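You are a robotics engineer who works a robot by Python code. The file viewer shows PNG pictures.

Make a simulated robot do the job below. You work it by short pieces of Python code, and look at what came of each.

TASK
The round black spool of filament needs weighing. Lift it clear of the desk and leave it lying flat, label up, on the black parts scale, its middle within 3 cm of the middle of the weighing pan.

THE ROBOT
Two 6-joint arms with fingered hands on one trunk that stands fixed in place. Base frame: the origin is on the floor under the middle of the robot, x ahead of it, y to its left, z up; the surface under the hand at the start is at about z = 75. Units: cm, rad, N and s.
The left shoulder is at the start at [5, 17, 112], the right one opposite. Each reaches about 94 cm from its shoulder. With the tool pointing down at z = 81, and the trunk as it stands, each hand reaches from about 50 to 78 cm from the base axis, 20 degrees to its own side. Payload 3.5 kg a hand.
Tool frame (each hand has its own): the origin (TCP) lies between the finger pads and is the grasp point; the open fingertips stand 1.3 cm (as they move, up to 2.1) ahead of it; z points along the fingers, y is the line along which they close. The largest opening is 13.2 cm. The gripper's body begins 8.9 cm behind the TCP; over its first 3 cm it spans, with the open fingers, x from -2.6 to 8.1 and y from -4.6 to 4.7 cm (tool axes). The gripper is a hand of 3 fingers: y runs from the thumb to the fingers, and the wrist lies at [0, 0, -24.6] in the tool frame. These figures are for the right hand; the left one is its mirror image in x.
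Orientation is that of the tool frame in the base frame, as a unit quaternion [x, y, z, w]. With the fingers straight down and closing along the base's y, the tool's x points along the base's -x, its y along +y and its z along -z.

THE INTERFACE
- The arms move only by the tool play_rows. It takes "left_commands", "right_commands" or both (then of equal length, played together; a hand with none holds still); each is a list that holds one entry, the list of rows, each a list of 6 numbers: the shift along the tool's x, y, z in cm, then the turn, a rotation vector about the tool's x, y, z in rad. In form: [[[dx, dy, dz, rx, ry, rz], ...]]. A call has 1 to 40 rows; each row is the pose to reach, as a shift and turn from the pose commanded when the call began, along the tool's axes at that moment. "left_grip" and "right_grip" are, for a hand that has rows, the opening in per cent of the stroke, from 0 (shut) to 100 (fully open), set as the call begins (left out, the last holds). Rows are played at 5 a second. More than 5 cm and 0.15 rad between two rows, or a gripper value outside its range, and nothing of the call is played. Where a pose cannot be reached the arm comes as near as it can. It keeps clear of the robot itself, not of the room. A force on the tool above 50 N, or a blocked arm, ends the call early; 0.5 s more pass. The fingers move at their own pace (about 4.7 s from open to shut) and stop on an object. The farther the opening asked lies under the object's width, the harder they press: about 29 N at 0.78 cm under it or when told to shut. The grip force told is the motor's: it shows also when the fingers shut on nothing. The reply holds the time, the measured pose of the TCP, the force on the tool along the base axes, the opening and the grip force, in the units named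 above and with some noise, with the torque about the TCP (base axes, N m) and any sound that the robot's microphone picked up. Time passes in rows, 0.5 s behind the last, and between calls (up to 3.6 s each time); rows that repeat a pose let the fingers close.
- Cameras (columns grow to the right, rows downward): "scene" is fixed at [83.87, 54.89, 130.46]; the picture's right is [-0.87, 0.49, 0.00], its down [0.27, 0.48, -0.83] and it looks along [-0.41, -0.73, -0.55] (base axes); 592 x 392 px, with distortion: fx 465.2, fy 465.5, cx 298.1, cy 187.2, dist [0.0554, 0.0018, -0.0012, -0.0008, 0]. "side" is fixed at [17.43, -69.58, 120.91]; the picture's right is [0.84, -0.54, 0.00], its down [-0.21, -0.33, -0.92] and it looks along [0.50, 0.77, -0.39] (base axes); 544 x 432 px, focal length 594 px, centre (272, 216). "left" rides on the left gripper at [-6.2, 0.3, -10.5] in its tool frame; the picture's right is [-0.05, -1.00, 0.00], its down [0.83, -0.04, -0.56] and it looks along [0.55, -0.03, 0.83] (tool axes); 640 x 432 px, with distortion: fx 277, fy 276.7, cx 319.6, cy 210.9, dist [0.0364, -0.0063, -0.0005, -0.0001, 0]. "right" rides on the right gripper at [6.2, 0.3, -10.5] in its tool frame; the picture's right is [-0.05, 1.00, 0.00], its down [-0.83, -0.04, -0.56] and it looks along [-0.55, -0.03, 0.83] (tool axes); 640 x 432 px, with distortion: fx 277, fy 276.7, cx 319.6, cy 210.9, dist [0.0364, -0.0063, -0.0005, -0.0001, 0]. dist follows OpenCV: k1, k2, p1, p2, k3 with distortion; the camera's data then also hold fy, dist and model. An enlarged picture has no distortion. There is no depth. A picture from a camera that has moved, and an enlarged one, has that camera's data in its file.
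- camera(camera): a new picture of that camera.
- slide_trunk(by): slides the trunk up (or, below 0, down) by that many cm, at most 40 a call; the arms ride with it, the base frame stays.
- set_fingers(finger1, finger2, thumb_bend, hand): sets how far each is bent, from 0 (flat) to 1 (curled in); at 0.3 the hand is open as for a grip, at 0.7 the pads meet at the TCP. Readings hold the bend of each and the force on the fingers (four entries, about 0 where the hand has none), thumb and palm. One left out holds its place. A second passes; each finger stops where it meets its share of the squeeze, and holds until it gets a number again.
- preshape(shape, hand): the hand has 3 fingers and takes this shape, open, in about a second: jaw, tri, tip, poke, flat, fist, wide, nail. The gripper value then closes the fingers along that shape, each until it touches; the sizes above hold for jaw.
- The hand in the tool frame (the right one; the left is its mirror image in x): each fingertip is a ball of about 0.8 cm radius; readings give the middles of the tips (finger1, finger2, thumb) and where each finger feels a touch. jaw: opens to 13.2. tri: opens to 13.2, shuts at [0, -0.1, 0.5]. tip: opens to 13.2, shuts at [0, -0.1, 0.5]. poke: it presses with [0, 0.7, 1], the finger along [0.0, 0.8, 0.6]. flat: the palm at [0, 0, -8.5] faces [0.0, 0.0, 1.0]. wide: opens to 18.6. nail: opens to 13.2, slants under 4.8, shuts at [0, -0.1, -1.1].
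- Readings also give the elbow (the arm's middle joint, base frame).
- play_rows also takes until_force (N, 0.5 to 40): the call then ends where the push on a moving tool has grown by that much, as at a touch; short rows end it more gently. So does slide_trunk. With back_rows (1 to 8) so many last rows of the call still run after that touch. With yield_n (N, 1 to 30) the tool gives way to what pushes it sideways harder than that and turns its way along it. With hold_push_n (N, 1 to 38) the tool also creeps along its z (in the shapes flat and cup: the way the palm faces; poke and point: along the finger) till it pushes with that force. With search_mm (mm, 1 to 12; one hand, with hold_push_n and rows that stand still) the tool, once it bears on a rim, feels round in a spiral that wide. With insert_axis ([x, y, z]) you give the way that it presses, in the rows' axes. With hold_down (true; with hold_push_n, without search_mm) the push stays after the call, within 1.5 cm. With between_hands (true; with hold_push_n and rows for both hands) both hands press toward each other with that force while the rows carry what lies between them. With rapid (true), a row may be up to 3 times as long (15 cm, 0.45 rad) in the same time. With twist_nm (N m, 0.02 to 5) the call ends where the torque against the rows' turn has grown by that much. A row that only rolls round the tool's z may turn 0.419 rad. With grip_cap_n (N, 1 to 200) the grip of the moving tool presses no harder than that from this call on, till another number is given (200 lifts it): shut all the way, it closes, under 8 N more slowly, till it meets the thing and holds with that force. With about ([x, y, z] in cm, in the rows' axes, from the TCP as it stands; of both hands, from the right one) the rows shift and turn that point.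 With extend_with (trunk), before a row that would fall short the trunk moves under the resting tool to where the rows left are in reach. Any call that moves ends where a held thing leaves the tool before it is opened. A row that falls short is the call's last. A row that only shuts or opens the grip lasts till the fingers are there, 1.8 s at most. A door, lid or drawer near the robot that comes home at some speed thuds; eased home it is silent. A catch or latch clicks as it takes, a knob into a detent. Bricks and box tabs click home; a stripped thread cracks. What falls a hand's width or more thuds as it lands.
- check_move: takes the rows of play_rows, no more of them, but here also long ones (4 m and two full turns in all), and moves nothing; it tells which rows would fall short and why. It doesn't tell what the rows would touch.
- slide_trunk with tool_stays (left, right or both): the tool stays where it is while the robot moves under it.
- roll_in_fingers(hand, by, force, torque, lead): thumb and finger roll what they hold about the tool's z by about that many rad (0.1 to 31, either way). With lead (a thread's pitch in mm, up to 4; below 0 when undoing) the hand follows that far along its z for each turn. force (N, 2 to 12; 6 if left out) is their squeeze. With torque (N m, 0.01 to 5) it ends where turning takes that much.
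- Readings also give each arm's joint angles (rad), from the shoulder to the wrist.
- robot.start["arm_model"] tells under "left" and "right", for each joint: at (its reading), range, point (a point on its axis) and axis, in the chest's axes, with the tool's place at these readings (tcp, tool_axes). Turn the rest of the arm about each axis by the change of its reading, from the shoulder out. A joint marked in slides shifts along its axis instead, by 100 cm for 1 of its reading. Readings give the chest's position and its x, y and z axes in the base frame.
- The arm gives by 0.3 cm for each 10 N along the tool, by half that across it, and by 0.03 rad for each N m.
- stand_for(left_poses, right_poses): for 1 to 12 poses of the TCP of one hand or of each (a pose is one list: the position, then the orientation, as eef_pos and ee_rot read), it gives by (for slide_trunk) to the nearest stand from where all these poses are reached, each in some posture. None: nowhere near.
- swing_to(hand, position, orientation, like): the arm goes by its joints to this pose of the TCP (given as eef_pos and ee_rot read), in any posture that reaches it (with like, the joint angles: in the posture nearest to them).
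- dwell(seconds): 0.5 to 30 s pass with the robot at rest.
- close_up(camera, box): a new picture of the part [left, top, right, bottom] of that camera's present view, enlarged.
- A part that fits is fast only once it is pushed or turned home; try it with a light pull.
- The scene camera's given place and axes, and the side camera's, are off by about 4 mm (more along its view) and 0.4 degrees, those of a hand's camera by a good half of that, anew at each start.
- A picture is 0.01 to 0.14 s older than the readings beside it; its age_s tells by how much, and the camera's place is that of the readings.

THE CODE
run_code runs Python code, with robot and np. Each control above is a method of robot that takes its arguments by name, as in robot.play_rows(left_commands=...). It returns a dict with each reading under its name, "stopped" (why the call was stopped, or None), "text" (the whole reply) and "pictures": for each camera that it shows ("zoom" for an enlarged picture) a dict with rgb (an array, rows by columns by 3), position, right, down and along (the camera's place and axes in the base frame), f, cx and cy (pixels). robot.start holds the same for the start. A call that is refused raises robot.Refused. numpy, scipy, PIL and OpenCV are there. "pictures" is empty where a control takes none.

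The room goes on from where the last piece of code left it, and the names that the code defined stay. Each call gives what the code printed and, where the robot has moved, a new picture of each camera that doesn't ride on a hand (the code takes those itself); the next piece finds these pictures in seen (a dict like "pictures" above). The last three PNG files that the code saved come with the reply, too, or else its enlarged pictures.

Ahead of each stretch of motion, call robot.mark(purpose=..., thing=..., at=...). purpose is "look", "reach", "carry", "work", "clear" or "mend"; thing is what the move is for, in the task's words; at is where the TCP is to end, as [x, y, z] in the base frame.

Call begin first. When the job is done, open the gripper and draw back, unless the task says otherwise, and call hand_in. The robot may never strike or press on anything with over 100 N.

Request:
begin()

```text
The code runs in /workdir/runs/start0.
time: 0.0
left_eef_pos: [65.25, 14.8, 102.57]
left_ee_rot: [0.001, 1.0, 0.001, 0.0]
left_wrist_force: [0.8, -0.1, -0.1]
left_torque: [0.0, -0.01, 0.02]
left_grip_width: 13.19
left_finger_force: 0.1
left_shape: jaw
left_bend: [0.3, 0.3, 0.3]
left_finger forces: [0.0, 0.1, 0.0, 0.1, 0.1, 0.0]
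left_fingertips: [[-1.21, 7.4, 0.49], [1.23, 7.42, 0.49], [-0.08, -7.51, 0.43]]
left_joint angles: [-0.037, 1.817, 0.0, 0.201, -0.002, -1.817, 1.606]
left_elbow: [55.51, 14.94, 124.69]
right_eef_pos: [59.29, -35.56, 103.51]
right_ee_rot: [0.0, 1.0, 0.0, 0.0]
right_wrist_force: [-0.9, -0.4, -0.5]
right_torque: [-0.01, 0.02, -0.01]
right_grip_width: 13.17
right_finger_force: 0.2
right_shape: jaw
right_bend: [0.3, 0.3, 0.3]
right_finger forces: [0.1, 0.1, 0.0, 0.0, 0.1, 0.1]
right_fingertips: [[1.27, 7.39, 0.51], [-1.23, 7.4, 0.54], [0.04, -7.45, 0.42]]
right_joint angles: [0.33, 1.847, 0.0, 0.176, 0.0, -1.845, -1.901]
right_elbow: [50.54, -32.53, 125.46]
trunk travel left (down, up): [-60.5, 10.5]
chest position: [0.06, -0.06, 111.85]
chest axes: [[1.0, -0.0002, -0.0003], [0.0002, 1.0, 0.0002], [0.0003, -0.0002, 1.0]]
at 0 s; pictures: scene, side
```

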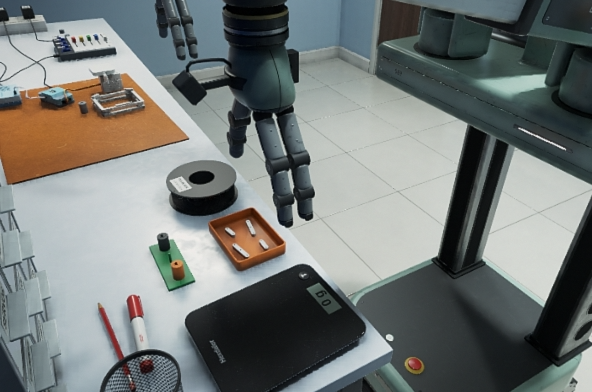

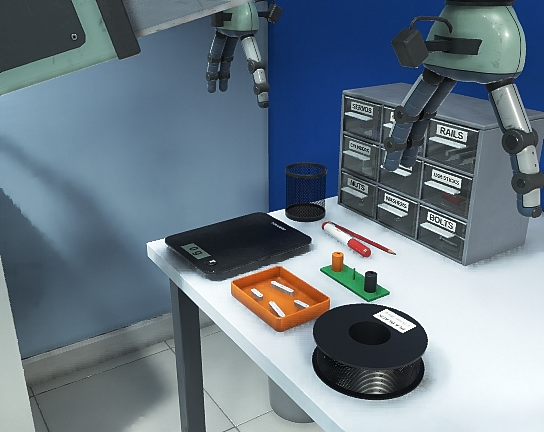

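```python
from PIL import Image
print(robot.start.keys())
for k,v in robot.start['pictures'].items():
    print(k,{a:b for a,b in v.items() if a!='rgb'})
print(robot.start['arm_model'])
L=robot.camera(camera='left'); R=robot.camera(camera='right')
for r in (L,R):
    for k,v in r['pictures'].items():
        print(k,{a:b for a,b in v.items() if a!='rgb'})
Image.fromarray(L['pictures']['left']['rgb']).resize((1280,864),Image.LANCZOS).save('l0.png')
Image.fromarray(R['pictures']['right']['rgb']).resize((1280,864),Image.LANCZOS).save('r0.png')
```

```text
dict_keys(['stopped', 'text', 'time', 'left_eef_pos', 'left_ee_rot', 'left_wrist_force', 'left_torque', 'left_grip_width', 'left_finger_force', 'left_shape', 'left_bend', 'left_finger forces', 'left_fingertips', 'left_joint angles', 'left_elbow', 'right_eef_pos', 'right_ee_rot', 'right_wrist_force', 'right_torque', 'right_grip_width', 'right_finger_force', 'right_shape', 'right_bend', 'right_finger forces', 'right_fingertips', 'right_joint angles', 'right_elbow', 'trunk travel left (down, up)', 'chest position', 'chest axes', 'pictures', 'arm_model'])
scene {'position': array([ 83.87,  54.89, 130.46]), 'right': array([-0.8715,  0.4904,  0.    ]), 'down': array([ 0.2718,  0.4831, -0.8323]), 'along': array([-0.4082, -0.7253, -0.5543]), 'f': 465.2, 'cx': 298.1, 'cy': 187.2, 'fy': 465.5, 'dist': array([ 0.0554,  0.0018, -0.0012, -0.0008,  0.    ]), 'model': 'radial', 'age_s': 0.08}
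right {'position': array([ 53.08, -35.41, 113.85]), 'right': array([5.170e-02, 9.986e-01, 1.000e-04]), 'down': array([ 0.8307, -0.0431,  0.5551]), 'along': array([ 0.5543, -0.0286, -0.8318]), 'f': 277.0, 'cx': 319.6, 'cy': 210.9, 'fy': 276.7, 'dist': array([ 0.0364, -0.0063, -0.0005, -0.0001,  0.    ]), 'model': 'radial', 'age_s': 0.092}
left {'position': array([ 71.47,  15.09, 112.8 ]), 'right': array([ 0.0508, -0.9987, -0.0012]), 'down': array([-0.832 , -0.043 ,  0.5532]), 'along': array([-0.5525, -0.0271, -0.8331]), 'f': 277.0, 'cx': 319.6, 'cy': 210.9, 'fy': 276.7, 'dist': array([ 0.0364, -0.0063, -0.0005, -0.0001,  0.    ]), 'model': 'radial', 'age_s': 0.106}
side {'position': array([ 17.43, -69.58, 120.91]), 'right': array([ 0.8396, -0.5432,  0.    ]), 'down': array([-0.2106, -0.3256, -0.9217]), 'along': array([ 0.5007,  0.7739, -0.3878]), 'f': 593.5, 'cx': 272.0, 'cy': 216.0, 'age_s': 0.086}
{'left': {'at': [-0.03595, 1.81776, 0.00017, 0.20141, -0.00122, -1.81619, 1.60518], 'range': [[-1.8675, 1.8675], [0.66323, 2.40855], [0.0, 0.0], [0.0, 0.27925], [-2.86234, 2.86234], [-2.00713, 2.00713], [-3.00197, 3.00197]], 'point': [[4.97, 17.02, -12.93], [4.97, 17.03, 0.07], [34.04, 15.98, 7.41], [55.49, 15.21, 12.83], [55.49, 15.21, 12.83], [65.18, 14.86, 15.27], [65.19, 14.87, 8.77]], 'axis': [[-0.0003, 0.0002, 1.0], [-0.0359, -0.9994, 0.0002], [0.0, 0.0, 0.0], [0.969, -0.0348, 0.2447], [-0.969, 0.0348, -0.2447], [-0.0357, -0.9994, -0.0009], [-0.0018, -0.0008, 1.0]], 'slides': [False, False, False, True, False, False, False], 'tcp': [65.23, 14.88, -9.36], 'tool_axes': [[-1.0, 0.0013, -0.0018], [0.0013, 1.0, 0.0008], [0.0018, 0.0008, -1.0]]}, 'right': {'at': [0.33004, 1.84569, 0.0, 0.17663, 0.0, -1.84569, -1.90066], 'range': [[-1.8675, 1.8675], [0.66323, 2.40855], [0.0, 0.0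], [0.0, 0.27925], [-2.86234, 2.86234], [-2.00713, 2.00713], [-3.00197, 3.00197]], 'point': [[4.97, -16.98, -12.92], [4.97, -16.97, 0.08], [32.28, -26.33, 8.23], [50.18, -32.46, 13.57], [50.18, -32.46, 13.57], [59.28, -35.57, 16.29], [59.28, -35.58, 9.79]], 'axis': [[0.0003, -0.0002, -1.0], [-0.324, -0.946, 0.0001], [0.0, 0.0, 0.0], [0.9104, -0.3118, 0.2718], [0.9104, -0.3118, 0.2718], [-0.3241, -0.946, 0.0002], [0.0003, -0.0003, -1.0]], 'slides': [False, False, False, True, False, False, False], 'tcp': [59.29, -35.58, -8.35], 'tool_axes': [[-1.0, 0.0002, -0.0003], [0.0002, 1.0, -0.0003], [0.0003, -0.0003, -1.0]]}}
left {'position': array([ 71.47,  15.09, 112.8 ]), 'right': array([ 0.0508, -0.9987, -0.0012]), 'down': array([-0.832 , -0.043 ,  0.5532]), 'along': array([-0.5525, -0.0271, -0.8331]), 'f': 277.0, 'cx': 319.6, 'cy': 210.9, 'fy': 276.7, 'dist': array([ 0.0364, -0.0063, -0.0005, -0.0001,  0.    ]), 'model': 'radial', 'age_s': 0.106}
right {'position': array([ 53.08, -35.41, 113.85]), 'right': array([5.170e-02, 9.986e-01, 1.000e-04]), 'down': array([ 0.8307, -0.0431,  0.5551]), 'along': array([ 0.5543, -0.0286, -0.8318]), 'f': 277.0, 'cx': 319.6, 'cy': 210.9, 'fy': 276.7, 'dist': array([ 0.0364, -0.0063, -0.0005, -0.0001,  0.    ]), 'model': 'radial', 'age_s': 0.092}
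at 0 s; pictures: l0.png, r0.png
```

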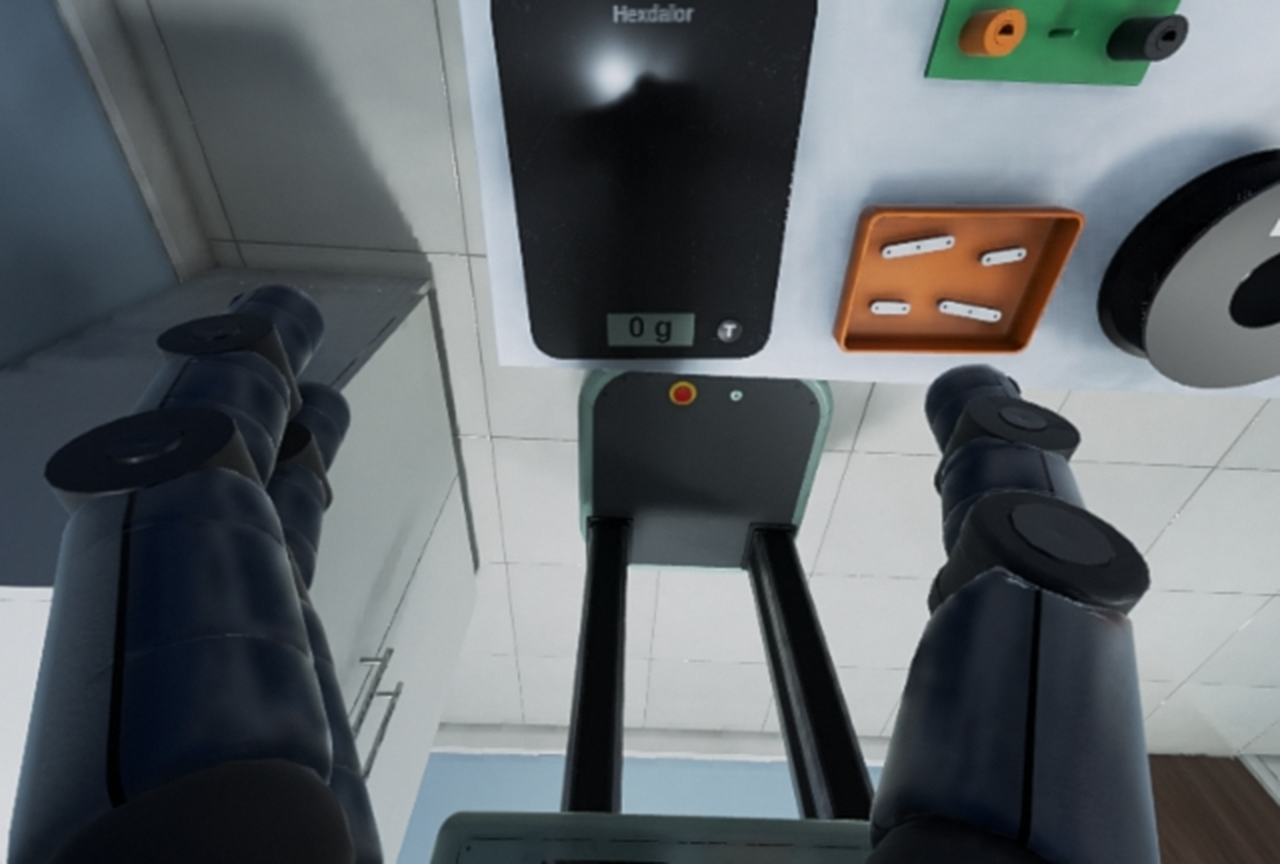

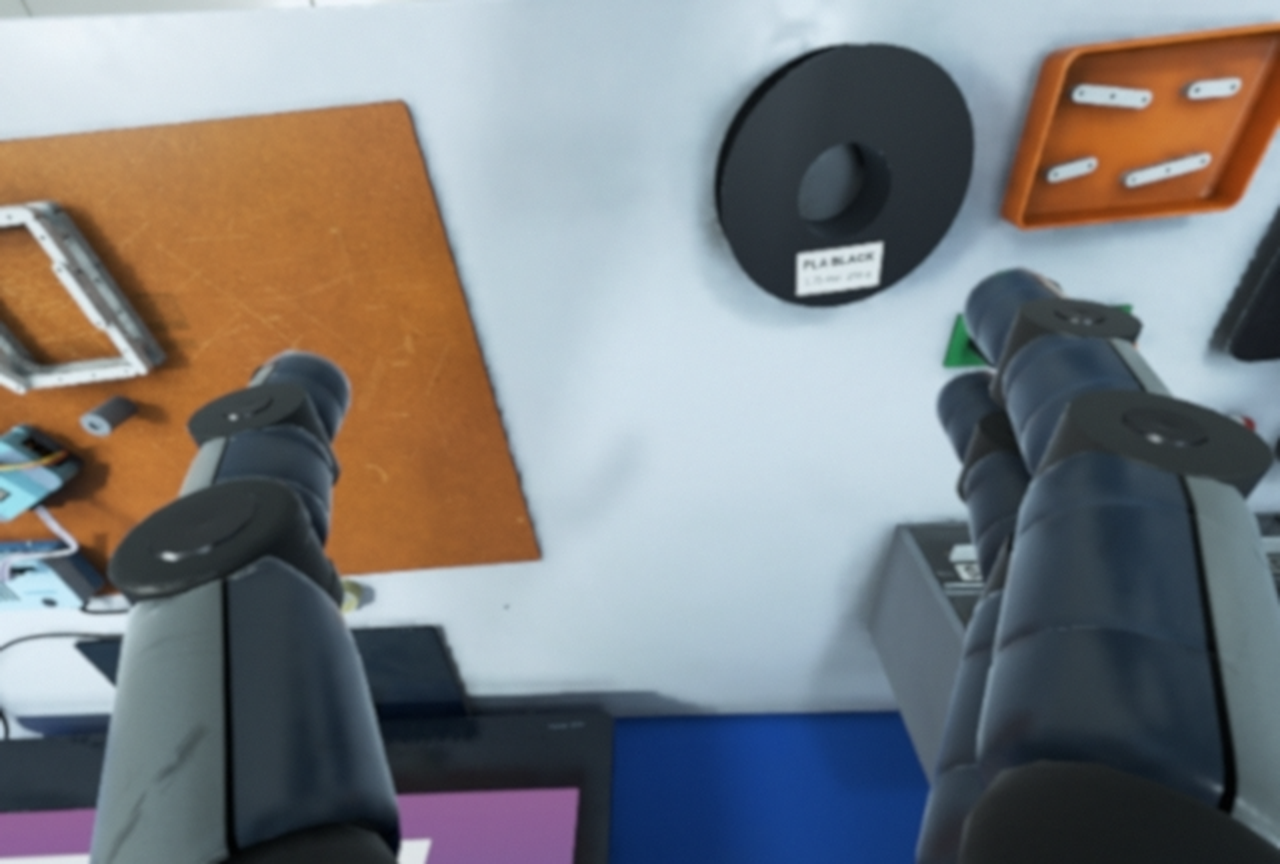

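```python
Z={}
def cu(cam,box,name):
    r=robot.close_up(camera=cam,box=box)
    p=r['pictures']['zoom']; Z[name]=p
    print(name,p['rgb'].shape,{a:b for a,b in p.items() if a!='rgb'})
    Image.fromarray(p['rgb']).save(name+'.png')
    return p
cu('side',[295,285,445,415],'side_sp')
cu('scene',[150,140,260,230],'scene_sp')
cu('right',[335,5,510,170],'right_sp')
```

```text
side_sp (432, 544, 3) {'position': array([ 17.43, -69.58, 120.91]), 'right': array([ 0.8396, -0.5432,  0.    ]), 'down': array([-0.2106, -0.3256, -0.9217]), 'along': array([ 0.5007,  0.7739, -0.3878]), 'f': 1972.1, 'cx': -53.7, 'cy': -229.3, 'age_s': 0.086}
scene_sp (393, 592, 3) {'position': array([ 83.87,  54.89, 130.46]), 'right': array([-0.8715,  0.4904,  0.    ]), 'down': array([ 0.2718,  0.4831, -0.8323]), 'along': array([-0.4082, -0.7253, -0.5543]), 'f': 2031.9, 'cx': 700.3, 'cy': 205.7, 'age_s': 0.08}
right_sp (435, 640, 3) {'position': array([ 53.08, -35.41, 113.85]), 'right': array([5.170e-02, 9.986e-01, 1.000e-04]), 'down': array([ 0.8307, -0.0431,  0.5551]), 'along': array([ 0.5543, -0.0286, -0.8318]), 'f': 743.7, 'cx': 48.0, 'cy': 543.1, 'age_s': 0.092}
at 0 s; pictures: side_sp.png, scene_sp.png, right_sp.png
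```

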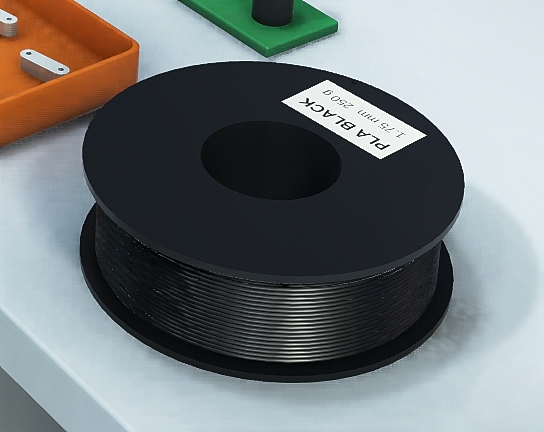

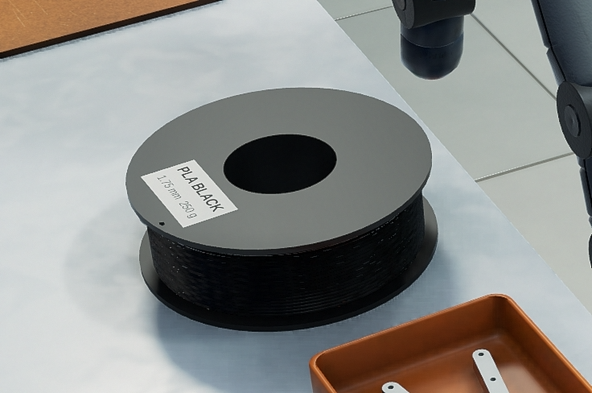

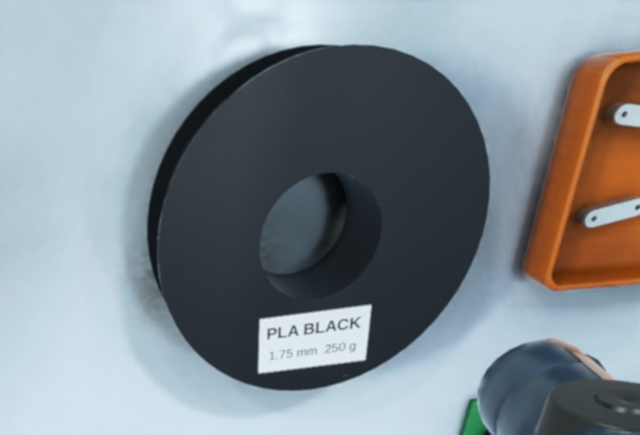

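```python
import cv2
def ray(p,u,v):
    if 'dist' in p and p.get('dist') is not None:
        K=np.array([[p['f'],0,p['cx']],[0,p.get('fy',p['f']),p['cy']],[0,0,1]])
        x,y=cv2.undistortPoints(np.array([[[u,v]]],float),K,np.array(p['dist']))[0,0]
    else:
        x=(u-p['cx'])/p['f']; y=(v-p['cy'])/p['f']
    d=np.array(p['along'])+x*np.array(p['right'])+y*np.array(p['down'])
    return np.array(p['position'],float),d/np.linalg.norm(d)
def onz(p,u,v,z):
    o,d=ray(p,u,v); return o+d*(z-o[2])/d[2]
def tri(obs):
    A=np.zeros((3,3));b=np.zeros(3);rs=[]
    for p,u,v in obs:
        o,d=ray(p,u,v);M=np.eye(3)-np.outer(d,d);A+=M;b+=M@o;rs.append((o,M))
    X=np.linalg.solve(A,b)
    return X,[round(float(np.linalg.norm(M@(X-o))),2) for o,M in rs]
def proj(p,X):
    X=np.atleast_2d(X)-np.array(p['position'])
    c=np.stack([X@p['right'],X@p['down'],X@p['along']],1)
    K=np.array([[p['f'],0,p['cx']],[0,p.get('fy',p['f']),p['cy']],[0,0,1]])
    dist=np.array(p['dist']) if p.get('dist') is not None else np.zeros(5)
    return cv2.projectPoints(c,np.zeros(3),np.zeros(3),K,dist)[0][:,0]
np.set_printoptions(precision=2,suppress=True)
a,b,c=Z['side_sp'],Z['scene_sp'],Z['right_sp']
# label corners: TL (P), TR (K), BR, BL
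cs=[[(a,381,159),(b,194,159),(c,259,319)],[(a,281,102),(b,238,208),(c,372,304)],[(a,327,80),(b,184,227),(c,366,359)],[(a,427,135),(b,141,177),(c,258,374)]]
for o in cs: print(tri(o), tri(o[:2]))
for z in (79,79.5,80):
    print(z)
    for p,pts in ((a,[(83,160),(465,190),(270,61),(290,277)]),(b,[(126,185),(432,155),(300,88),(260,250)]),(c,[(490,180),(160,250),(350,45),(290,390)])):
        print([onz(p,u,v,z)[:2] for u,v in pts])
cu('side',[150,195,330,295],'side_sc')
cu('scene',[170,250,390,392],'scene_sc')
cu('left',[220,0,440,200],'left_sc')
```

```text
(array([ 64.57, -26.44,  79.43]), [0.13, 0.63, 0.56]) (array([ 64.83, -26.58,  79.43]), [0.36, 0.36])
(array([ 64.12, -21.42,  79.45]), [0.19, 0.64, 0.59]) (array([ 64.36, -21.63,  79.41]), [0.36, 0.36])
(array([ 66.74, -21.17,  79.42]), [0.17, 0.61, 0.57]) (array([ 66.97, -21.38,  79.39]), [0.34, 0.34])
(array([ 67.23, -26.17,  79.38]), [0.13, 0.59, 0.52]) (array([ 67.46, -26.32,  79.4 ]), [0.34, 0.34])
79
[array([ 55.48, -20.15]), array([ 66.02, -29.25]), array([ 66.07, -18.6 ]), array([ 57.23, -29.6 ])]
[array([ 68.35, -27.02]), array([ 54.94, -22.47]), array([ 58.22, -31.53]), array([ 64.68, -18.92])]
[array([ 58.75, -16.89]), array([ 60.87, -30.81]), array([ 53.63, -23.66]), array([ 67.82, -24.17])]
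79.5
[array([ 55.03, -20.74]), array([ 65.44, -29.73]), array([ 65.49, -19.2 ]), array([ 56.75, -30.08])]
[array([ 68.5 , -26.23]), array([ 55.22, -21.72]), array([ 58.47, -30.69]), array([ 64.87, -18.2 ])]
[array([ 58.67, -17.16]), array([ 60.75, -30.87]), array([ 53.62, -23.83]), array([ 67.61, -24.33])]
80
[array([ 54.58, -21.33]), array([ 64.86, -30.21]), array([ 64.91, -19.81]), array([ 56.28, -30.56])]
[array([ 68.65, -25.43]), array([ 55.51, -20.97]), array([ 58.72, -29.85]), array([ 65.06, -17.48])]
[array([ 58.59, -17.42]), array([ 60.64, -30.94]), array([ 53.61, -24.  ]), array([ 67.4 , -24.49])]
side_sc (432, 544, 3) {'position': array([ 17.43, -69.58, 120.91]), 'right': array([ 0.84, -0.54,  0.  ]), 'down': array([-0.21, -0.33, -0.92]), 'along': array([ 0.5 ,  0.77, -0.39]), 'f': 1793.6, 'cx': 368.7, 'cy': 128.4, 'age_s': 0.086}
scene_sc (393, 592, 3) {'position': array([ 83.87,  54.89, 130.46]), 'right': array([-0.87,  0.49,  0.  ]), 'down': array([ 0.27,  0.48, -0.83]), 'along': array([-0.41, -0.73, -0.55]), 'f': 1256.8, 'cx': 344.2, 'cy': -160.2, 'age_s': 0.08}
left_sc (435, 640, 3) {'position': array([ 71.47,  15.09, 112.8 ]), 'right': array([ 0.05, -1.  , -0.  ]), 'down': array([-0.83, -0.04,  0.55]), 'along': array([-0.55, -0.03, -0.83]), 'f': 614.3, 'cx': 297.2, 'cy': 459.1, 'age_s': 0.106}
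at 0 s; pictures: side_sc.png, scene_sc.png, left_sc.png
```

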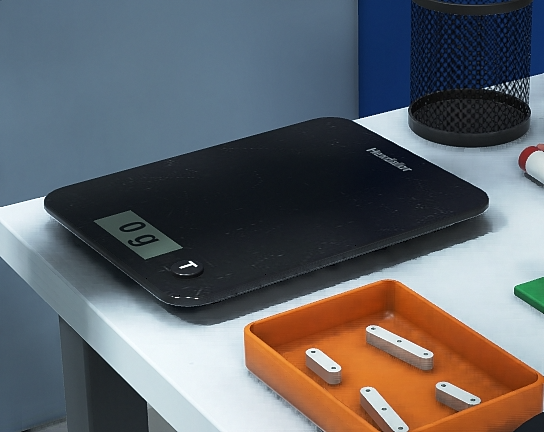

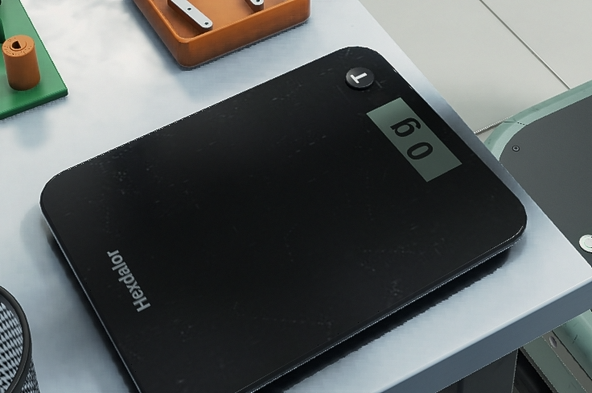

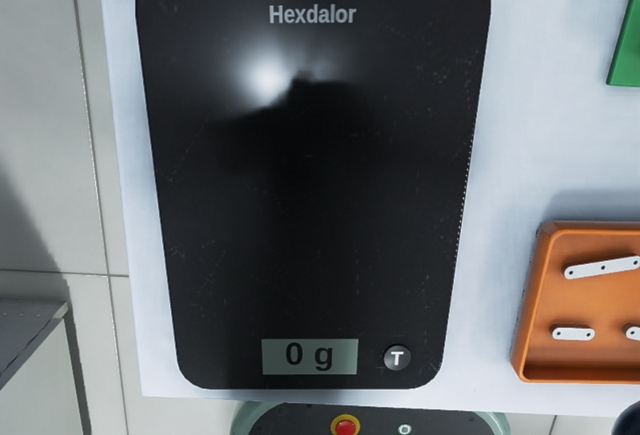

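```python
d,e,f=Z['side_sc'],Z['scene_sc'],Z['left_sc']
obs=[[(d,93,221),(e,462,164),(f,263,374)],[(d,130,210),(e,427,182),(f,262,339)],[(d,184,247),(e,366,113),(f,358,339)],[(d,145,259),(e,401,97),(f,356,374)],[(d,187,266),(e,359,77),(f,397,358)]]
for o in obs: print(tri(o))
def ortho(p,z,x0,x1,y0,y1,s=20):
    xs=np.arange(x1,x0,-1/s); ys=np.arange(y1,y0,-1/s)
    X,Y=np.meshgrid(xs,ys,indexing='ij')
    uv=proj(p,np.stack([X.ravel(),Y.ravel(),np.full(X.size,z)],1)).reshape(*X.shape,2).astype(np.float32)
    im=cv2.remap(p['rgb'],uv[...,0],uv[...,1],cv2.INTER_CUBIC)
    im=(255*(im/255.)**0.6).astype(np.uint8).copy()
    for x in range(int(np.ceil(x0/5)*5),int(x1),5):
        r=int((x1-x)*s); cv2.line(im,(0,r),(im.shape[1],r),(255,255,0),1); cv2.putText(im,str(x),(2,r-2),0,0.5,(255,0,0),1)
    for y in range(int(np.ceil(y0/5)*5),int(y1),5):
        r=int((y1-y)*s); cv2.line(im,(r,0),(r,im.shape[0]),(255,255,0),1); cv2.putText(im,str(y),(r+2,14),0,0.5,(255,0,0),1)
    return im
Image.fromarray(np.hstack([ortho(p,77,48,80,0,28,16) for p in (d,e,f)])).save('o1.png')
Image.fromarray(np.hstack([ortho(p,79.4,50,72,-35,-13,20) for p in (a,b,c)])).save('o2.png')
```

```text
(array([54.24, 16.22, 76.61]), [0.13, 0.29, 0.34])
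(array([56.64, 16.35, 76.62]), [0.11, 0.29, 0.33])
(array([56.98, 10.34, 76.67]), [0.12, 0.32, 0.36])
(array([54.55, 10.23, 76.66]), [0.12, 0.29, 0.33])
(array([55.92,  7.79, 76.88]), [0.11, 0.37, 0.34])
at 0 s; pictures: o1.png, o2.png
```

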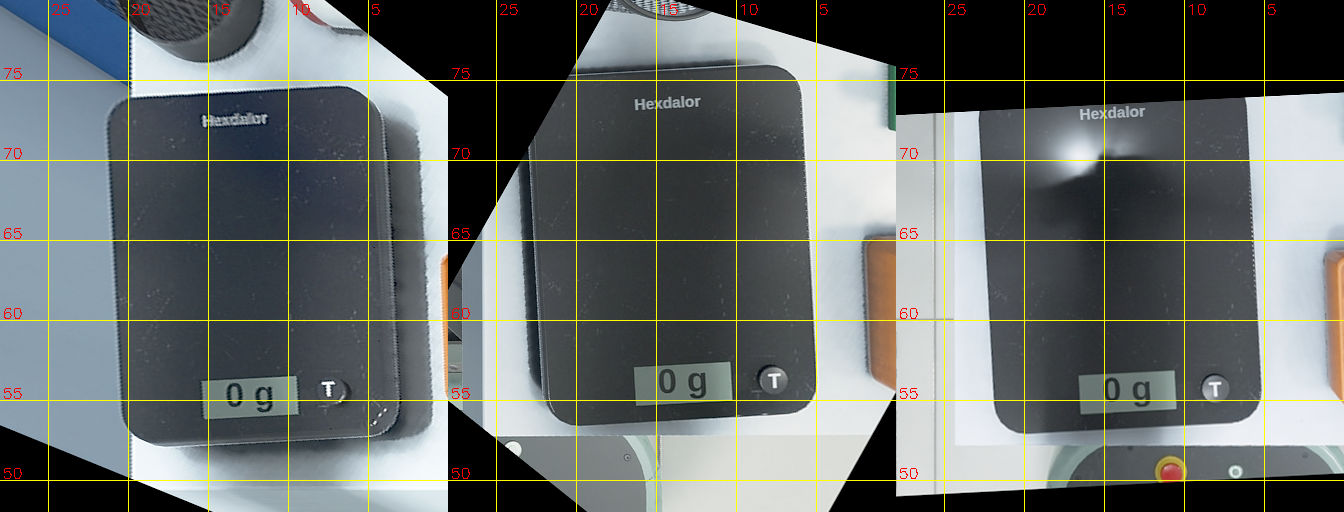

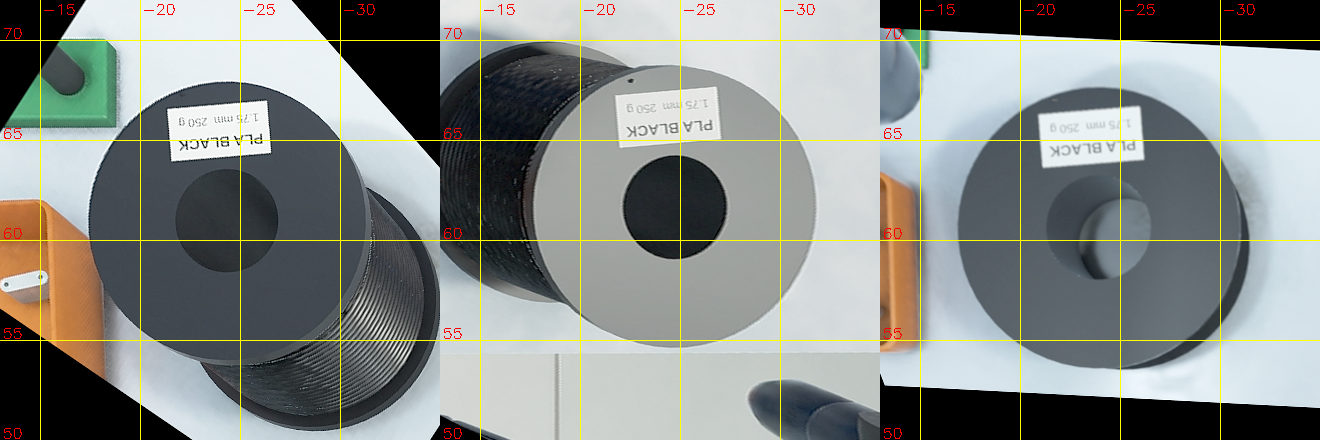

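```python
cu('side',[360,0,544,230],'side_hand')
cu('side',[185,0,300,120],'side_lhand')
cu('scene',[160,0,340,240],'scene_hand')
print(robot.stand_for(right_poses=[[60.9,-24.1,77,0,1,0,0],[65.2,13.9,79,0,1,0,0],[65.2,13.9,86,0,1,0,0]])['text'])
print(robot.stand_for(left_poses=[[60.9,-24.1,77,0,1,0,0],[65.2,13.9,79,0,1,0,0],[65.2,13.9,86,0,1,0,0]])['text'])
print(robot.stand_for(left_poses=[[60.9,-19.3,77.5,0,1,0,0],[65.2,18.7,79,0,1,0,0],[65.2,18.7,86,0,1,0,0]])['text'])
print(robot.check_move(left_commands=[[[2,-17,8,0,0,0],[4.35,-34.1,17,0,0,0],[4.35,-34.1,25,0,0,0]]])['text'])
print(robot.check_move(left_commands=[[[2,-17,8,0,0,0],[4.35,-38.9,17,0,0,0],[4.35,-38.9,25,0,0,0]]])['text'])
```

```text
side_hand (432, 544, 3) {'position': array([ 17.43, -69.58, 120.91]), 'right': array([ 0.84, -0.54,  0.  ]), 'down': array([-0.21, -0.33, -0.92]), 'along': array([ 0.5 ,  0.77, -0.39]), 'f': 1114.7, 'cx': 33.1, 'cy': 405.7, 'age_s': 0.086}
side_lhand (432, 544, 3) {'position': array([ 17.43, -69.58, 120.91]), 'right': array([ 0.84, -0.54,  0.  ]), 'down': array([-0.21, -0.33, -0.92]), 'along': array([ 0.5 ,  0.77, -0.39]), 'f': 2136.4, 'cx': 378.2, 'cy': 777.6, 'age_s': 0.086}
scene_hand (393, 592, 3) {'position': array([ 83.87,  54.89, 130.46]), 'right': array([-0.87,  0.49,  0.  ]), 'down': array([ 0.27,  0.48, -0.83]), 'along': array([-0.41, -0.73, -0.55]), 'f': 767.8, 'cx': 374.6, 'cy': 305.4, 'age_s': 0.08}
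by: None
by: None
by: None
every row is in reach
left fingertips at the last pose, as now bent (base frame): [[62.1, -11.8, 77.0], [59.7, -11.8, 77.0], [60.9, -26.7, 77.1]]
left hand would fall short: row 3 (row 3: the arm would meet the other arm; short by 7.8 cm and 0.0 rad; the last pose is in reach with the trunk moved by -10.0 cm; with extend_with the robot looks for a place from which the rows are in reach)
left fingertips at the last pose, as now bent (base frame): [[62.1, -16.6, 77.0], [59.7, -16.6, 77.0], [60.9, -31.5, 77.1]]
at 0 s; pictures: scene, side, side_hand.png, side_lhand.png, scene_hand.png
```

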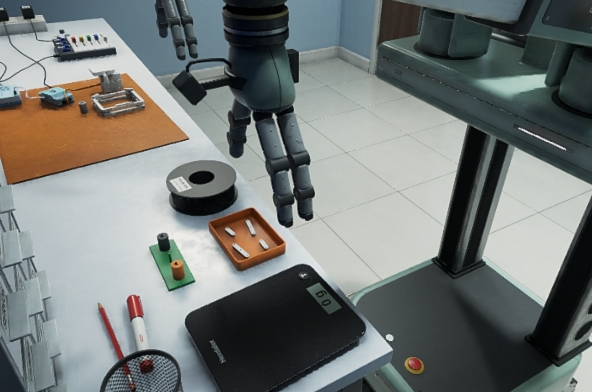

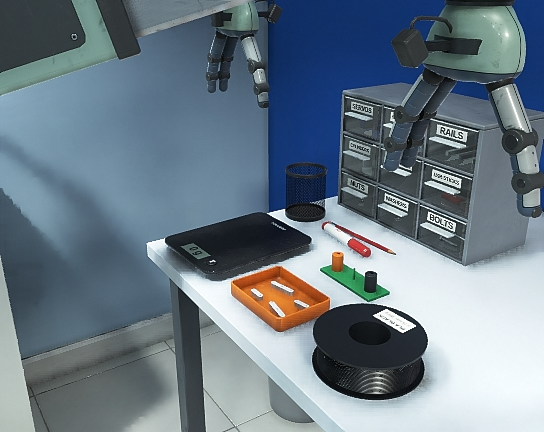

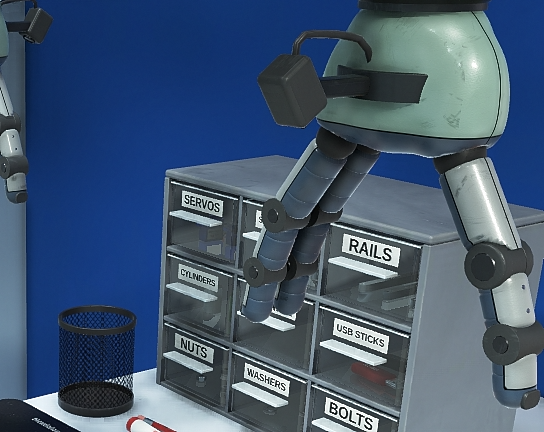

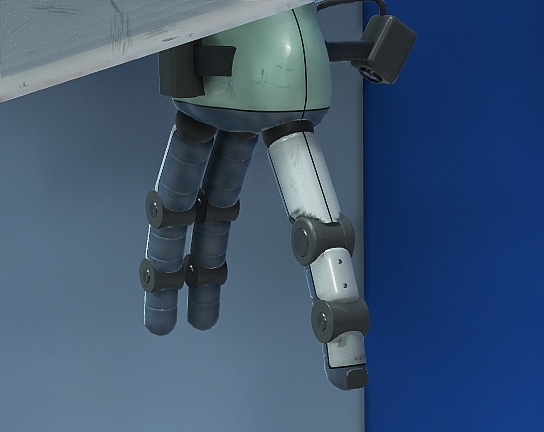

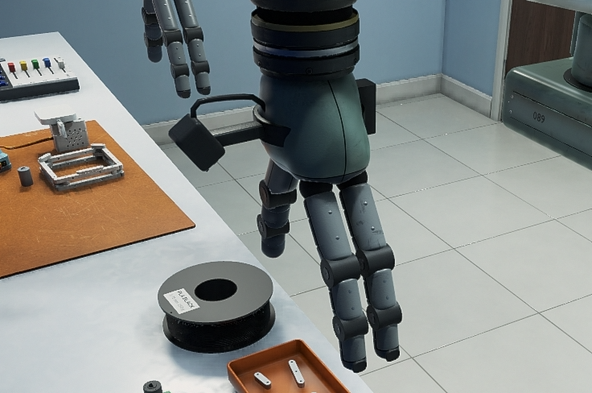

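```python
P=robot.start['pictures']; lp=L['pictures']['left']; rp=R['pictures']['right']
print('cabinet floor corners',onz(lp,215,142,0),onz(lp,238,283,0),onz(lp,100,135,0))
Image.fromarray(np.hstack([ortho(p,75,45,100,-45,30,8) for p in (P['scene'],rp)])).save('o1.png')
Image.fromarray(np.hstack([ortho(p,75,45,100,-45,30,8) for p in (P['side'],lp)])).save('o2.png')
from scipy.spatial.transform import Rotation as Rot
def Rdown(yaw): return Rot.from_euler('z',yaw)*Rot.from_quat([0,1,0,0])
def rows_from(p0,R0,poses):
    return [list(map(float,np.r_[R0.inv().apply(np.array(p)-p0),(R0.inv()*Rr).as_rotvec()])) for p,Rr in poses]
S=robot.start
pr=np.array(S['right_eef_pos']);Rr=Rot.from_quat(S['right_ee_rot'])
pl=np.array(S['left_eef_pos']);Rl=Rot.from_quat(S['left_ee_rot'])
for ly in (30,34,38):
  for yaw in (-0.9,):
    rr=rows_from(pr,Rr,[([60.9,-24.1,88],Rdown(yaw)),([60.9,-24.1,77.5],Rdown(yaw)),([60.9,-24.1,87],Rdown(yaw)),([65,13.9,87],Rdown(yaw/2)),([65,13.9,79],Rdown(yaw/2)),([65,13.9,92],Rdown(yaw/2))])
    ll=rows_from(pl,Rl,[([62,ly,102.6],Rl)]*6)
    print(ly,yaw,robot.check_move(left_commands=[ll],right_commands=[rr])['text'])
print(robot.stand_for(right_poses=[[60.9,-24.1,77,0,1,0,0]])['text'])
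```

```text
cabinet floor corners [28.88 56.73 -0.  ] [-56.68  56.72   0.  ] [ 29.03 102.41   0.  ]
30 -0.9 every row is in reach
left fingertips at the last pose, as now bent (base frame): [[63.2, 37.5, 102.1], [60.8, 37.5, 102.1], [62.0, 22.6, 102.2]]
right fingertips at the last pose, as now bent (base frame): [[67.2, 21.0, 91.6], [69.3, 20.0, 91.6], [61.8, 7.1, 91.7]]
34 -0.9 every row is in reach
left fingertips at the last pose, as now bent (base frame): [[63.2, 41.5, 102.1], [60.8, 41.5, 102.1], [62.0, 26.6, 102.2]]
right fingertips at the last pose, as now bent (base frame): [[67.2, 21.0, 91.6], [69.3, 20.0, 91.6], [61.8, 7.1, 91.7]]
38 -0.9 every row is in reach
left fingertips at the last pose, as now bent (base frame): [[63.2, 45.5, 102.1], [60.8, 45.5, 102.1], [62.0, 30.6, 102.2]]
right fingertips at the last pose, as now bent (base frame): [[67.2, 21.0, 91.6], [69.3, 20.0, 91.6], [61.8, 7.1, 91.7]]
by: -10.0
at 0 s; pictures: scene, side, o1.png, o2.png
```

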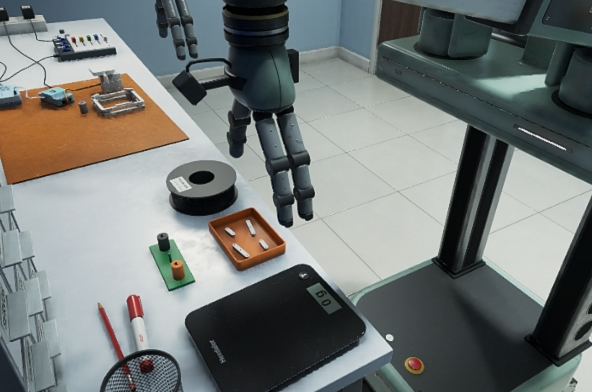

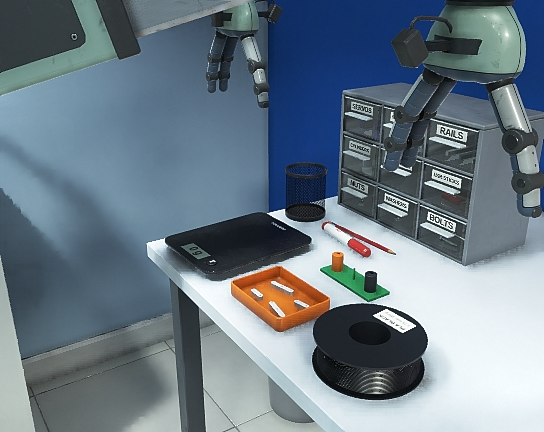

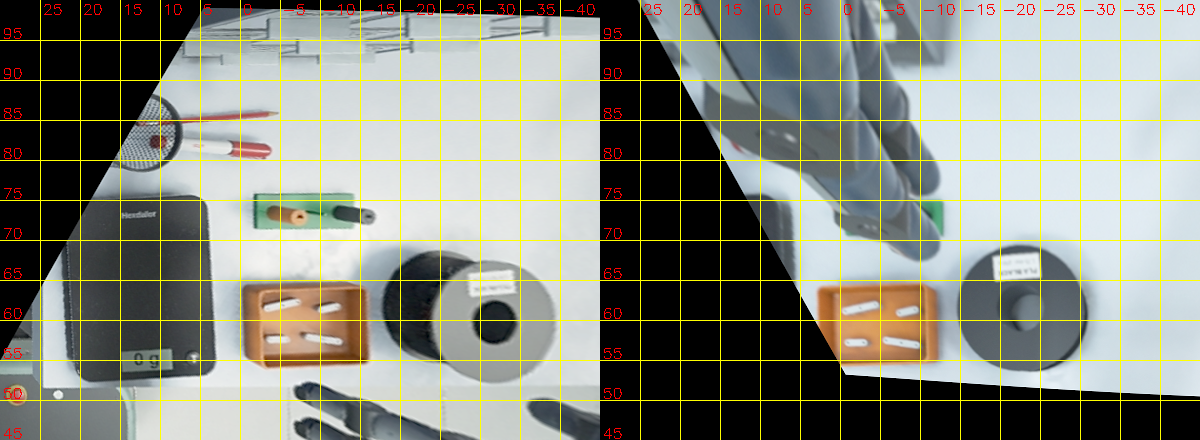

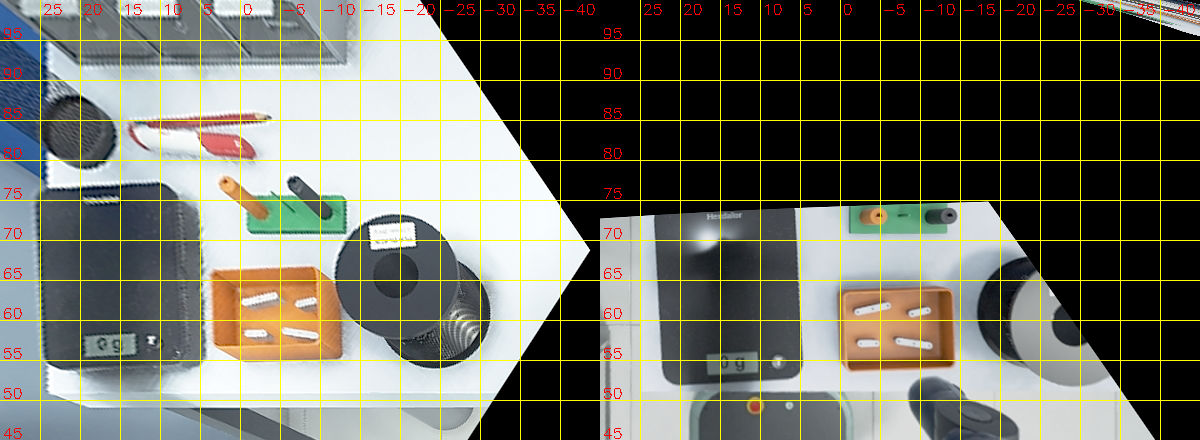

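```python
from scipy.spatial.transform import Slerp
from math import comb
def ease(t): return t*t*(3-2*t)
def bez(ctrl,R0,R1,n):
    ctrl=np.array(ctrl,float);k=len(ctrl)-1
    u=np.linspace(0,1,400)
    C=sum(comb(k,i)*((1-u)**(k-i)*u**i)[:,None]*ctrl[i] for i in range(k+1))
    s=np.r_[0,np.cumsum(np.linalg.norm(np.diff(C,axis=0),axis=1))];s/=s[-1]
    sl=Slerp([0,1],Rot.concatenate([R0,R1]))
    out=[]
    for i in range(1,n+1):
        e_=ease(i/n)
        out.append((np.array([np.interp(e_,s,C[:,j]) for j in range(3)]),sl(e_)))
    return out
def show(r,keys=('eef_pos','ee_rot','wrist_force','torque','grip_width','finger_force','bend','finger forces','fingertips','joint angles')):
    print('t',r.get('time'),'stopped',r['stopped'])
    for k in keys: print(' ',k,np.round(r.get('right_'+k),3).tolist())
YAW=-0.75
pre=np.array([60.8,-24.05,86.0])
rr=rows_from(pr,Rr,bez([pr,[60.8,-24.05,97],pre],Rr,Rdown(YAW),12))
pl1=np.array([56,38,102.6]);Rl1=Rdown(0.4)
ll=rows_from(pl,Rl,bez([pl,[63,27,102.6],pl1],Rl,Rl1,12))
ck=robot.check_move(left_commands=[ll],right_commands=[rr]);print(ck['text'])
if ck['text'].startswith('every row'):
    robot.mark(purpose='reach',thing='spool of filament',at=[60.8,-24.05,78.0])
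    r=robot.preshape(shape='wide',hand='right');show(r)
    r=robot.play_rows(left_commands=[ll],right_commands=[rr]);print(r['text'])
    R1=robot.camera(camera='right')['pictures']['right']
    Image.fromarray(R1['rgb']).resize((1280,864),Image.LANCZOS).save('r1.png')
    Image.fromarray(ortho(R1,79.45,50,72,-35,-13,30)).save('o2.png')
```

```text
every row is in reach
left fingertips at the last pose, as now bent (base frame): [[54.2, 45.3, 102.0], [52.0, 44.4, 102.0], [58.9, 31.1, 102.2]]
right fingertips at the last pose, as now bent (base frame): [[65.0, -17.9, 85.6], [66.8, -19.5, 85.6], [55.7, -29.6, 85.7]]
t 0.9 stopped None
  eef_pos [59.28, -35.55, 103.53]
  ee_rot [0.0, 1.0, 0.0, 0.0]
  wrist_force [0.0, 0.4, 0.1]
  torque [-0.05, -0.02, -0.01]
  grip_width 18.56
  finger_force 0.2
  bend [0.03, 0.03, 0.0]
  finger forces [0.1, 0.0, 0.0, 0.0, 0.1, 0.0]
  fingertips [[1.19, 10.09, -1.22], [-1.23, 10.1, -1.17], [0.0, -10.21, -1.52]]
  joint angles [0.33, 1.847, 0.0, 0.176, 0.0, -1.847, -1.901]
time: 4.7
left_eef_pos: [55.93, 38.06, 102.59]
left_ee_rot: [-0.199, 0.98, -0.001, 0.002]
left_wrist_force: [-0.3, 0.1, 0.2]
left_torque: [0.04, 0.01, -0.04]
left_grip_width: 13.19
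left_finger_force: 0.1
left_shape: jaw
left_bend: [0.3, 0.3, 0.3]
left_finger forces: [0.0, 0.1, 0.0, 0.0, 0.0, 0.1]
left_fingertips: [[-1.21, 7.4, 0.49], [1.23, 7.42, 0.49], [-0.08, -7.51, 0.43]]
left_joint angles: [0.393, 1.843, 0.0, 0.152, 0.003, -1.841, 1.578]
left_elbow: [46.9, 34.69, 124.43]
right_eef_pos: [60.81, -24.27, 86.11]
right_ee_rot: [0.366, 0.931, 0.0, -0.001]
right_wrist_force: [-0.7, 0.8, 0.6]
right_torque: [-0.03, 0.03, -0.04]
right_grip_width: 18.57
right_finger_force: 0.0
right_shape: wide
right_bend: [0.02, 0.02, 0.0]
right_finger forces: [0.0, 0.0, 0.0, 0.0, 0.0, 0.0]
right_fingertips: [[1.19, 10.16, -1.27], [-1.23, 10.2, -1.15], [0.13, -10.18, -1.67]]
right_joint angles: [0.127, 1.55, 0.0, 0.143, 0.002, -1.55, -0.948]
right_elbow: [50.62, -22.77, 110.84]
left joints allow a turn about the tool's z of: [4.538, -1.396]
right joints allow a turn about the tool's z of: [3.84, -1.92]
trunk travel left (down, up): [-60.5, 10.5]
chest position: [0.05, -0.01, 111.85]
chest axes: [[1.0, 0.0, -0.0002], [0.0, 1.0, -0.0002], [0.0002, 0.0002, 1.0]]
at 5 s; pictures: scene, side, r1.png, o2.png
```

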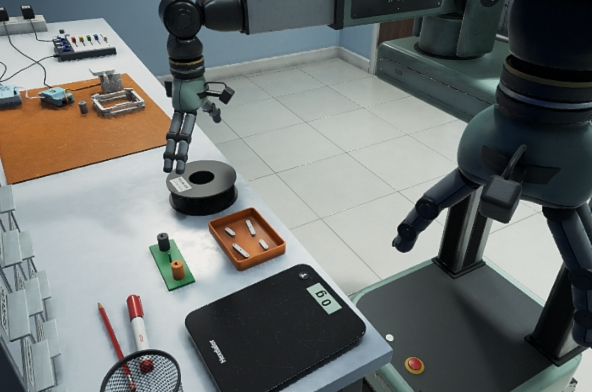

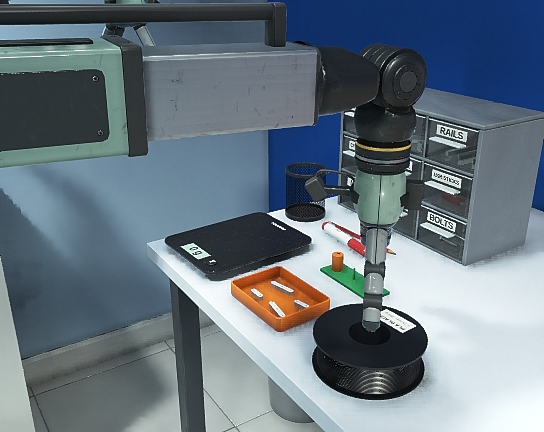

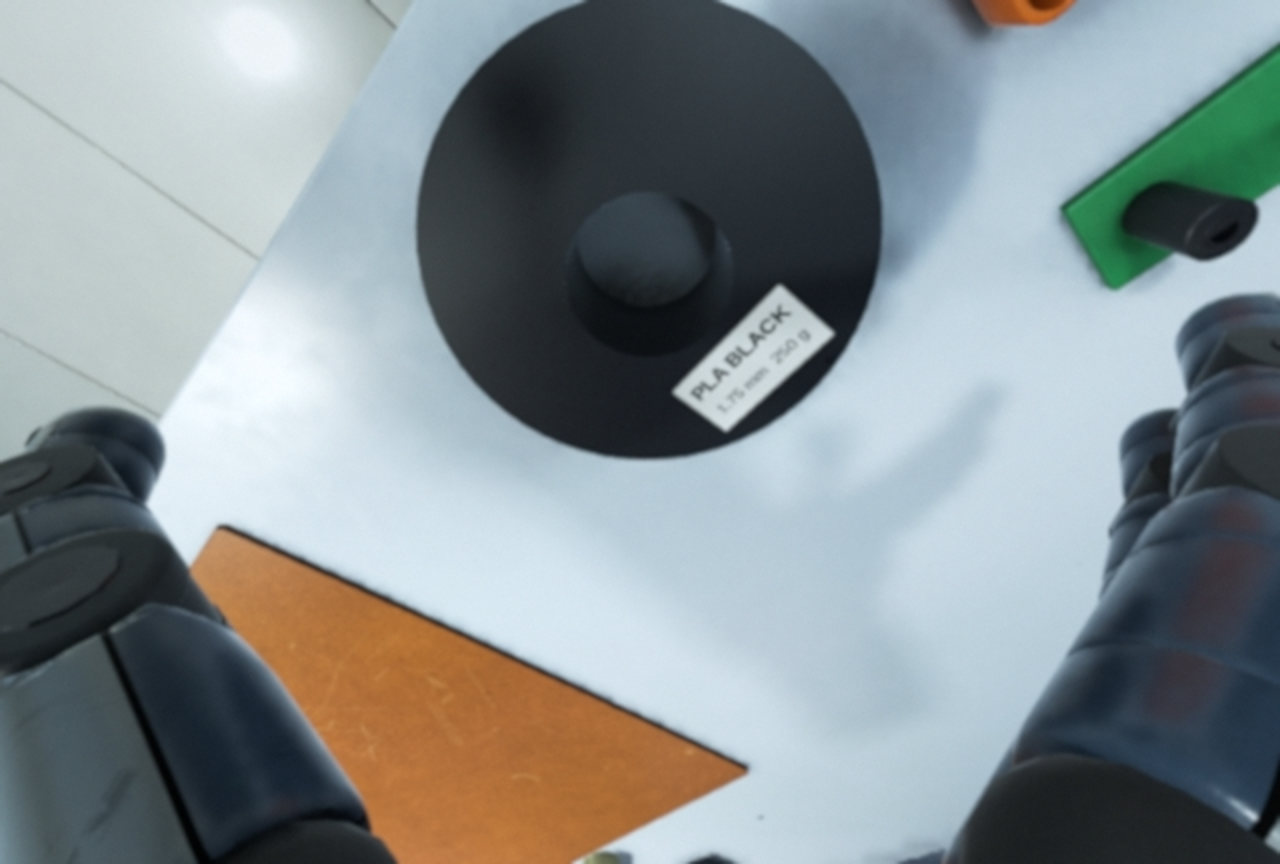

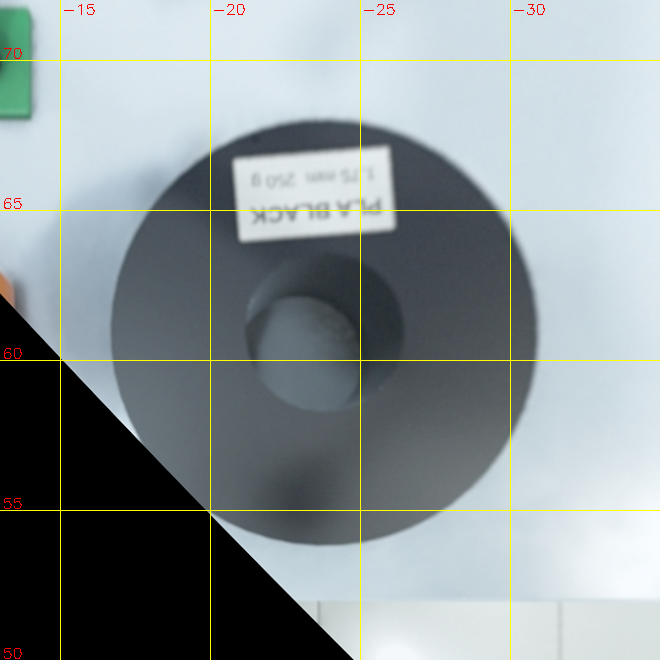

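```python
print(R1['position'], np.array(r['right_eef_pos'])+Rot.from_quat(r['right_ee_rot']).apply([6.2,0.3,-10.5]))
g=np.array([60.9,-23.75,78.0])
rr=rows_from(pre,Rdown(YAW),bez([pre,[60.9,-23.75,83],g],Rdown(YAW),Rdown(YAW),8))
robot.mark(purpose='reach',thing='spool of filament',at=g.tolist())
r=robot.play_rows(right_commands=[rr],right_grip=90);show(r)
if r['stopped'] is None:
    r=robot.play_rows(right_commands=[[[0]*6]*3],right_grip=0,grip_cap_n=22);print(r['text'])
R2=robot.camera(camera='right')['pictures']['right']
Image.fromarray(R2['rgb']).resize((1280,864),Image.LANCZOS).save('r1.png')
cu('side',[280,250,460,415],'side_sp2')
cu('scene',[135,110,275,230],'scene_sp2')
```

```text
[ 56.57 -19.65  96.56] [ 56.49 -19.84  96.62]
t 6.7 stopped None
  eef_pos [60.9, -23.81, 78.1]
  ee_rot [0.366, 0.931, 0.0, -0.001]
  wrist_force [0.0, 0.2, -1.0]
  torque [0.01, 0.0, 0.0]
  grip_width 16.71
  finger_force 0.1
  bend [0.14, 0.14, 0.02]
  finger forces [0.0, 0.0, 0.0, 0.0, 0.0, 0.0]
  fingertips [[1.2, 9.13, -0.69], [-1.2, 9.18, -0.64], [0.07, -9.42, -0.73]]
  joint angles [0.122, 1.408, 0.0, 0.152, 0.002, -1.41, -0.942]
time: 8.8
left_eef_pos: [55.94, 38.1, 102.58]
left_ee_rot: [-0.199, 0.98, -0.001, 0.002]
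left_wrist_force: [-0.2, 0.4, -0.1]
left_mean force: [0.18, 0.11, -0.02]
left_torque: [0.0, 0.0, 0.0]
left_grip_width: 13.19
left_finger_force: 0.0
left_shape: jaw
left_bend: [0.3, 0.3, 0.3]
left_finger forces: [0.0, 0.1, 0.0, 0.0, 0.1, 0.0]
left_fingertips: [[-1.21, 7.4, 0.49], [1.23, 7.42, 0.49], [-0.08, -7.51, 0.43]]
left_joint angles: [0.394, 1.843, 0.0, 0.152, 0.003, -1.841, 1.578]
left_elbow: [46.9, 34.69, 124.43]
right_eef_pos: [60.97, -23.83, 78.21]
right_ee_rot: [0.366, 0.931, 0.0, -0.001]
right_wrist_force: [-0.4, 0.4, 2.6]
right_mean force: [-0.25, -0.08, 1.03]
right_torque: [-0.04, -0.03, 0.01]
right_grip_width: 13.32
right_finger_force: 4.4
right_shape: wide
right_bend: [0.3, 0.29, 0.29]
right_finger forces: [3.2, 3.8, 0.1, 0.1, 6.9, 0.0]
right_fingertips: [[1.16, 7.39, 0.51], [-1.17, 7.56, 0.39], [-0.01, -7.71, 0.19]]
right_touch: [[1.17, 6.55, -1.29], [-1.17, 6.61, -1.31], [0.03, -6.8, -1.31]]
right_joint angles: [0.122, 1.41, 0.0, 0.152, 0.002, -1.41, -0.942]
right_elbow: [51.06, -22.68, 104.55]
right joints allow a turn about the tool's z of: [3.84, -1.92]
trunk travel left (down, up): [-60.5, 10.5]
chest position: [0.04, -0.01, 111.85]
chest axes: [[1.0, 0.0, -0.0001], [0.0, 1.0, -0.0002], [0.0001, 0.0002, 1.0]]
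side_sp2 (432, 544, 3) {'position': array([ 17.43, -69.58, 120.91]), 'right': array([ 0.84, -0.54,  0.  ]), 'down': array([-0.21, -0.33, -0.92]), 'along': array([ 0.5 ,  0.77, -0.39]), 'f': 1553.8, 'cx': 15.4, 'cy': -89.0, 'age_s': 0.079}
scene_sp2 (393, 592, 3) {'position': array([ 83.87,  54.89, 130.46]), 'right': array([-0.87,  0.49,  0.  ]), 'down': array([ 0.27,  0.48, -0.83]), 'along': array([-0.41, -0.73, -0.55]), 'f': 1525.4, 'cx': 599.1, 'cy': 252.2, 'age_s': 0.074}
at 9 s; pictures: scene, side, r1.png, side_sp2.png, scene_sp2.png
```

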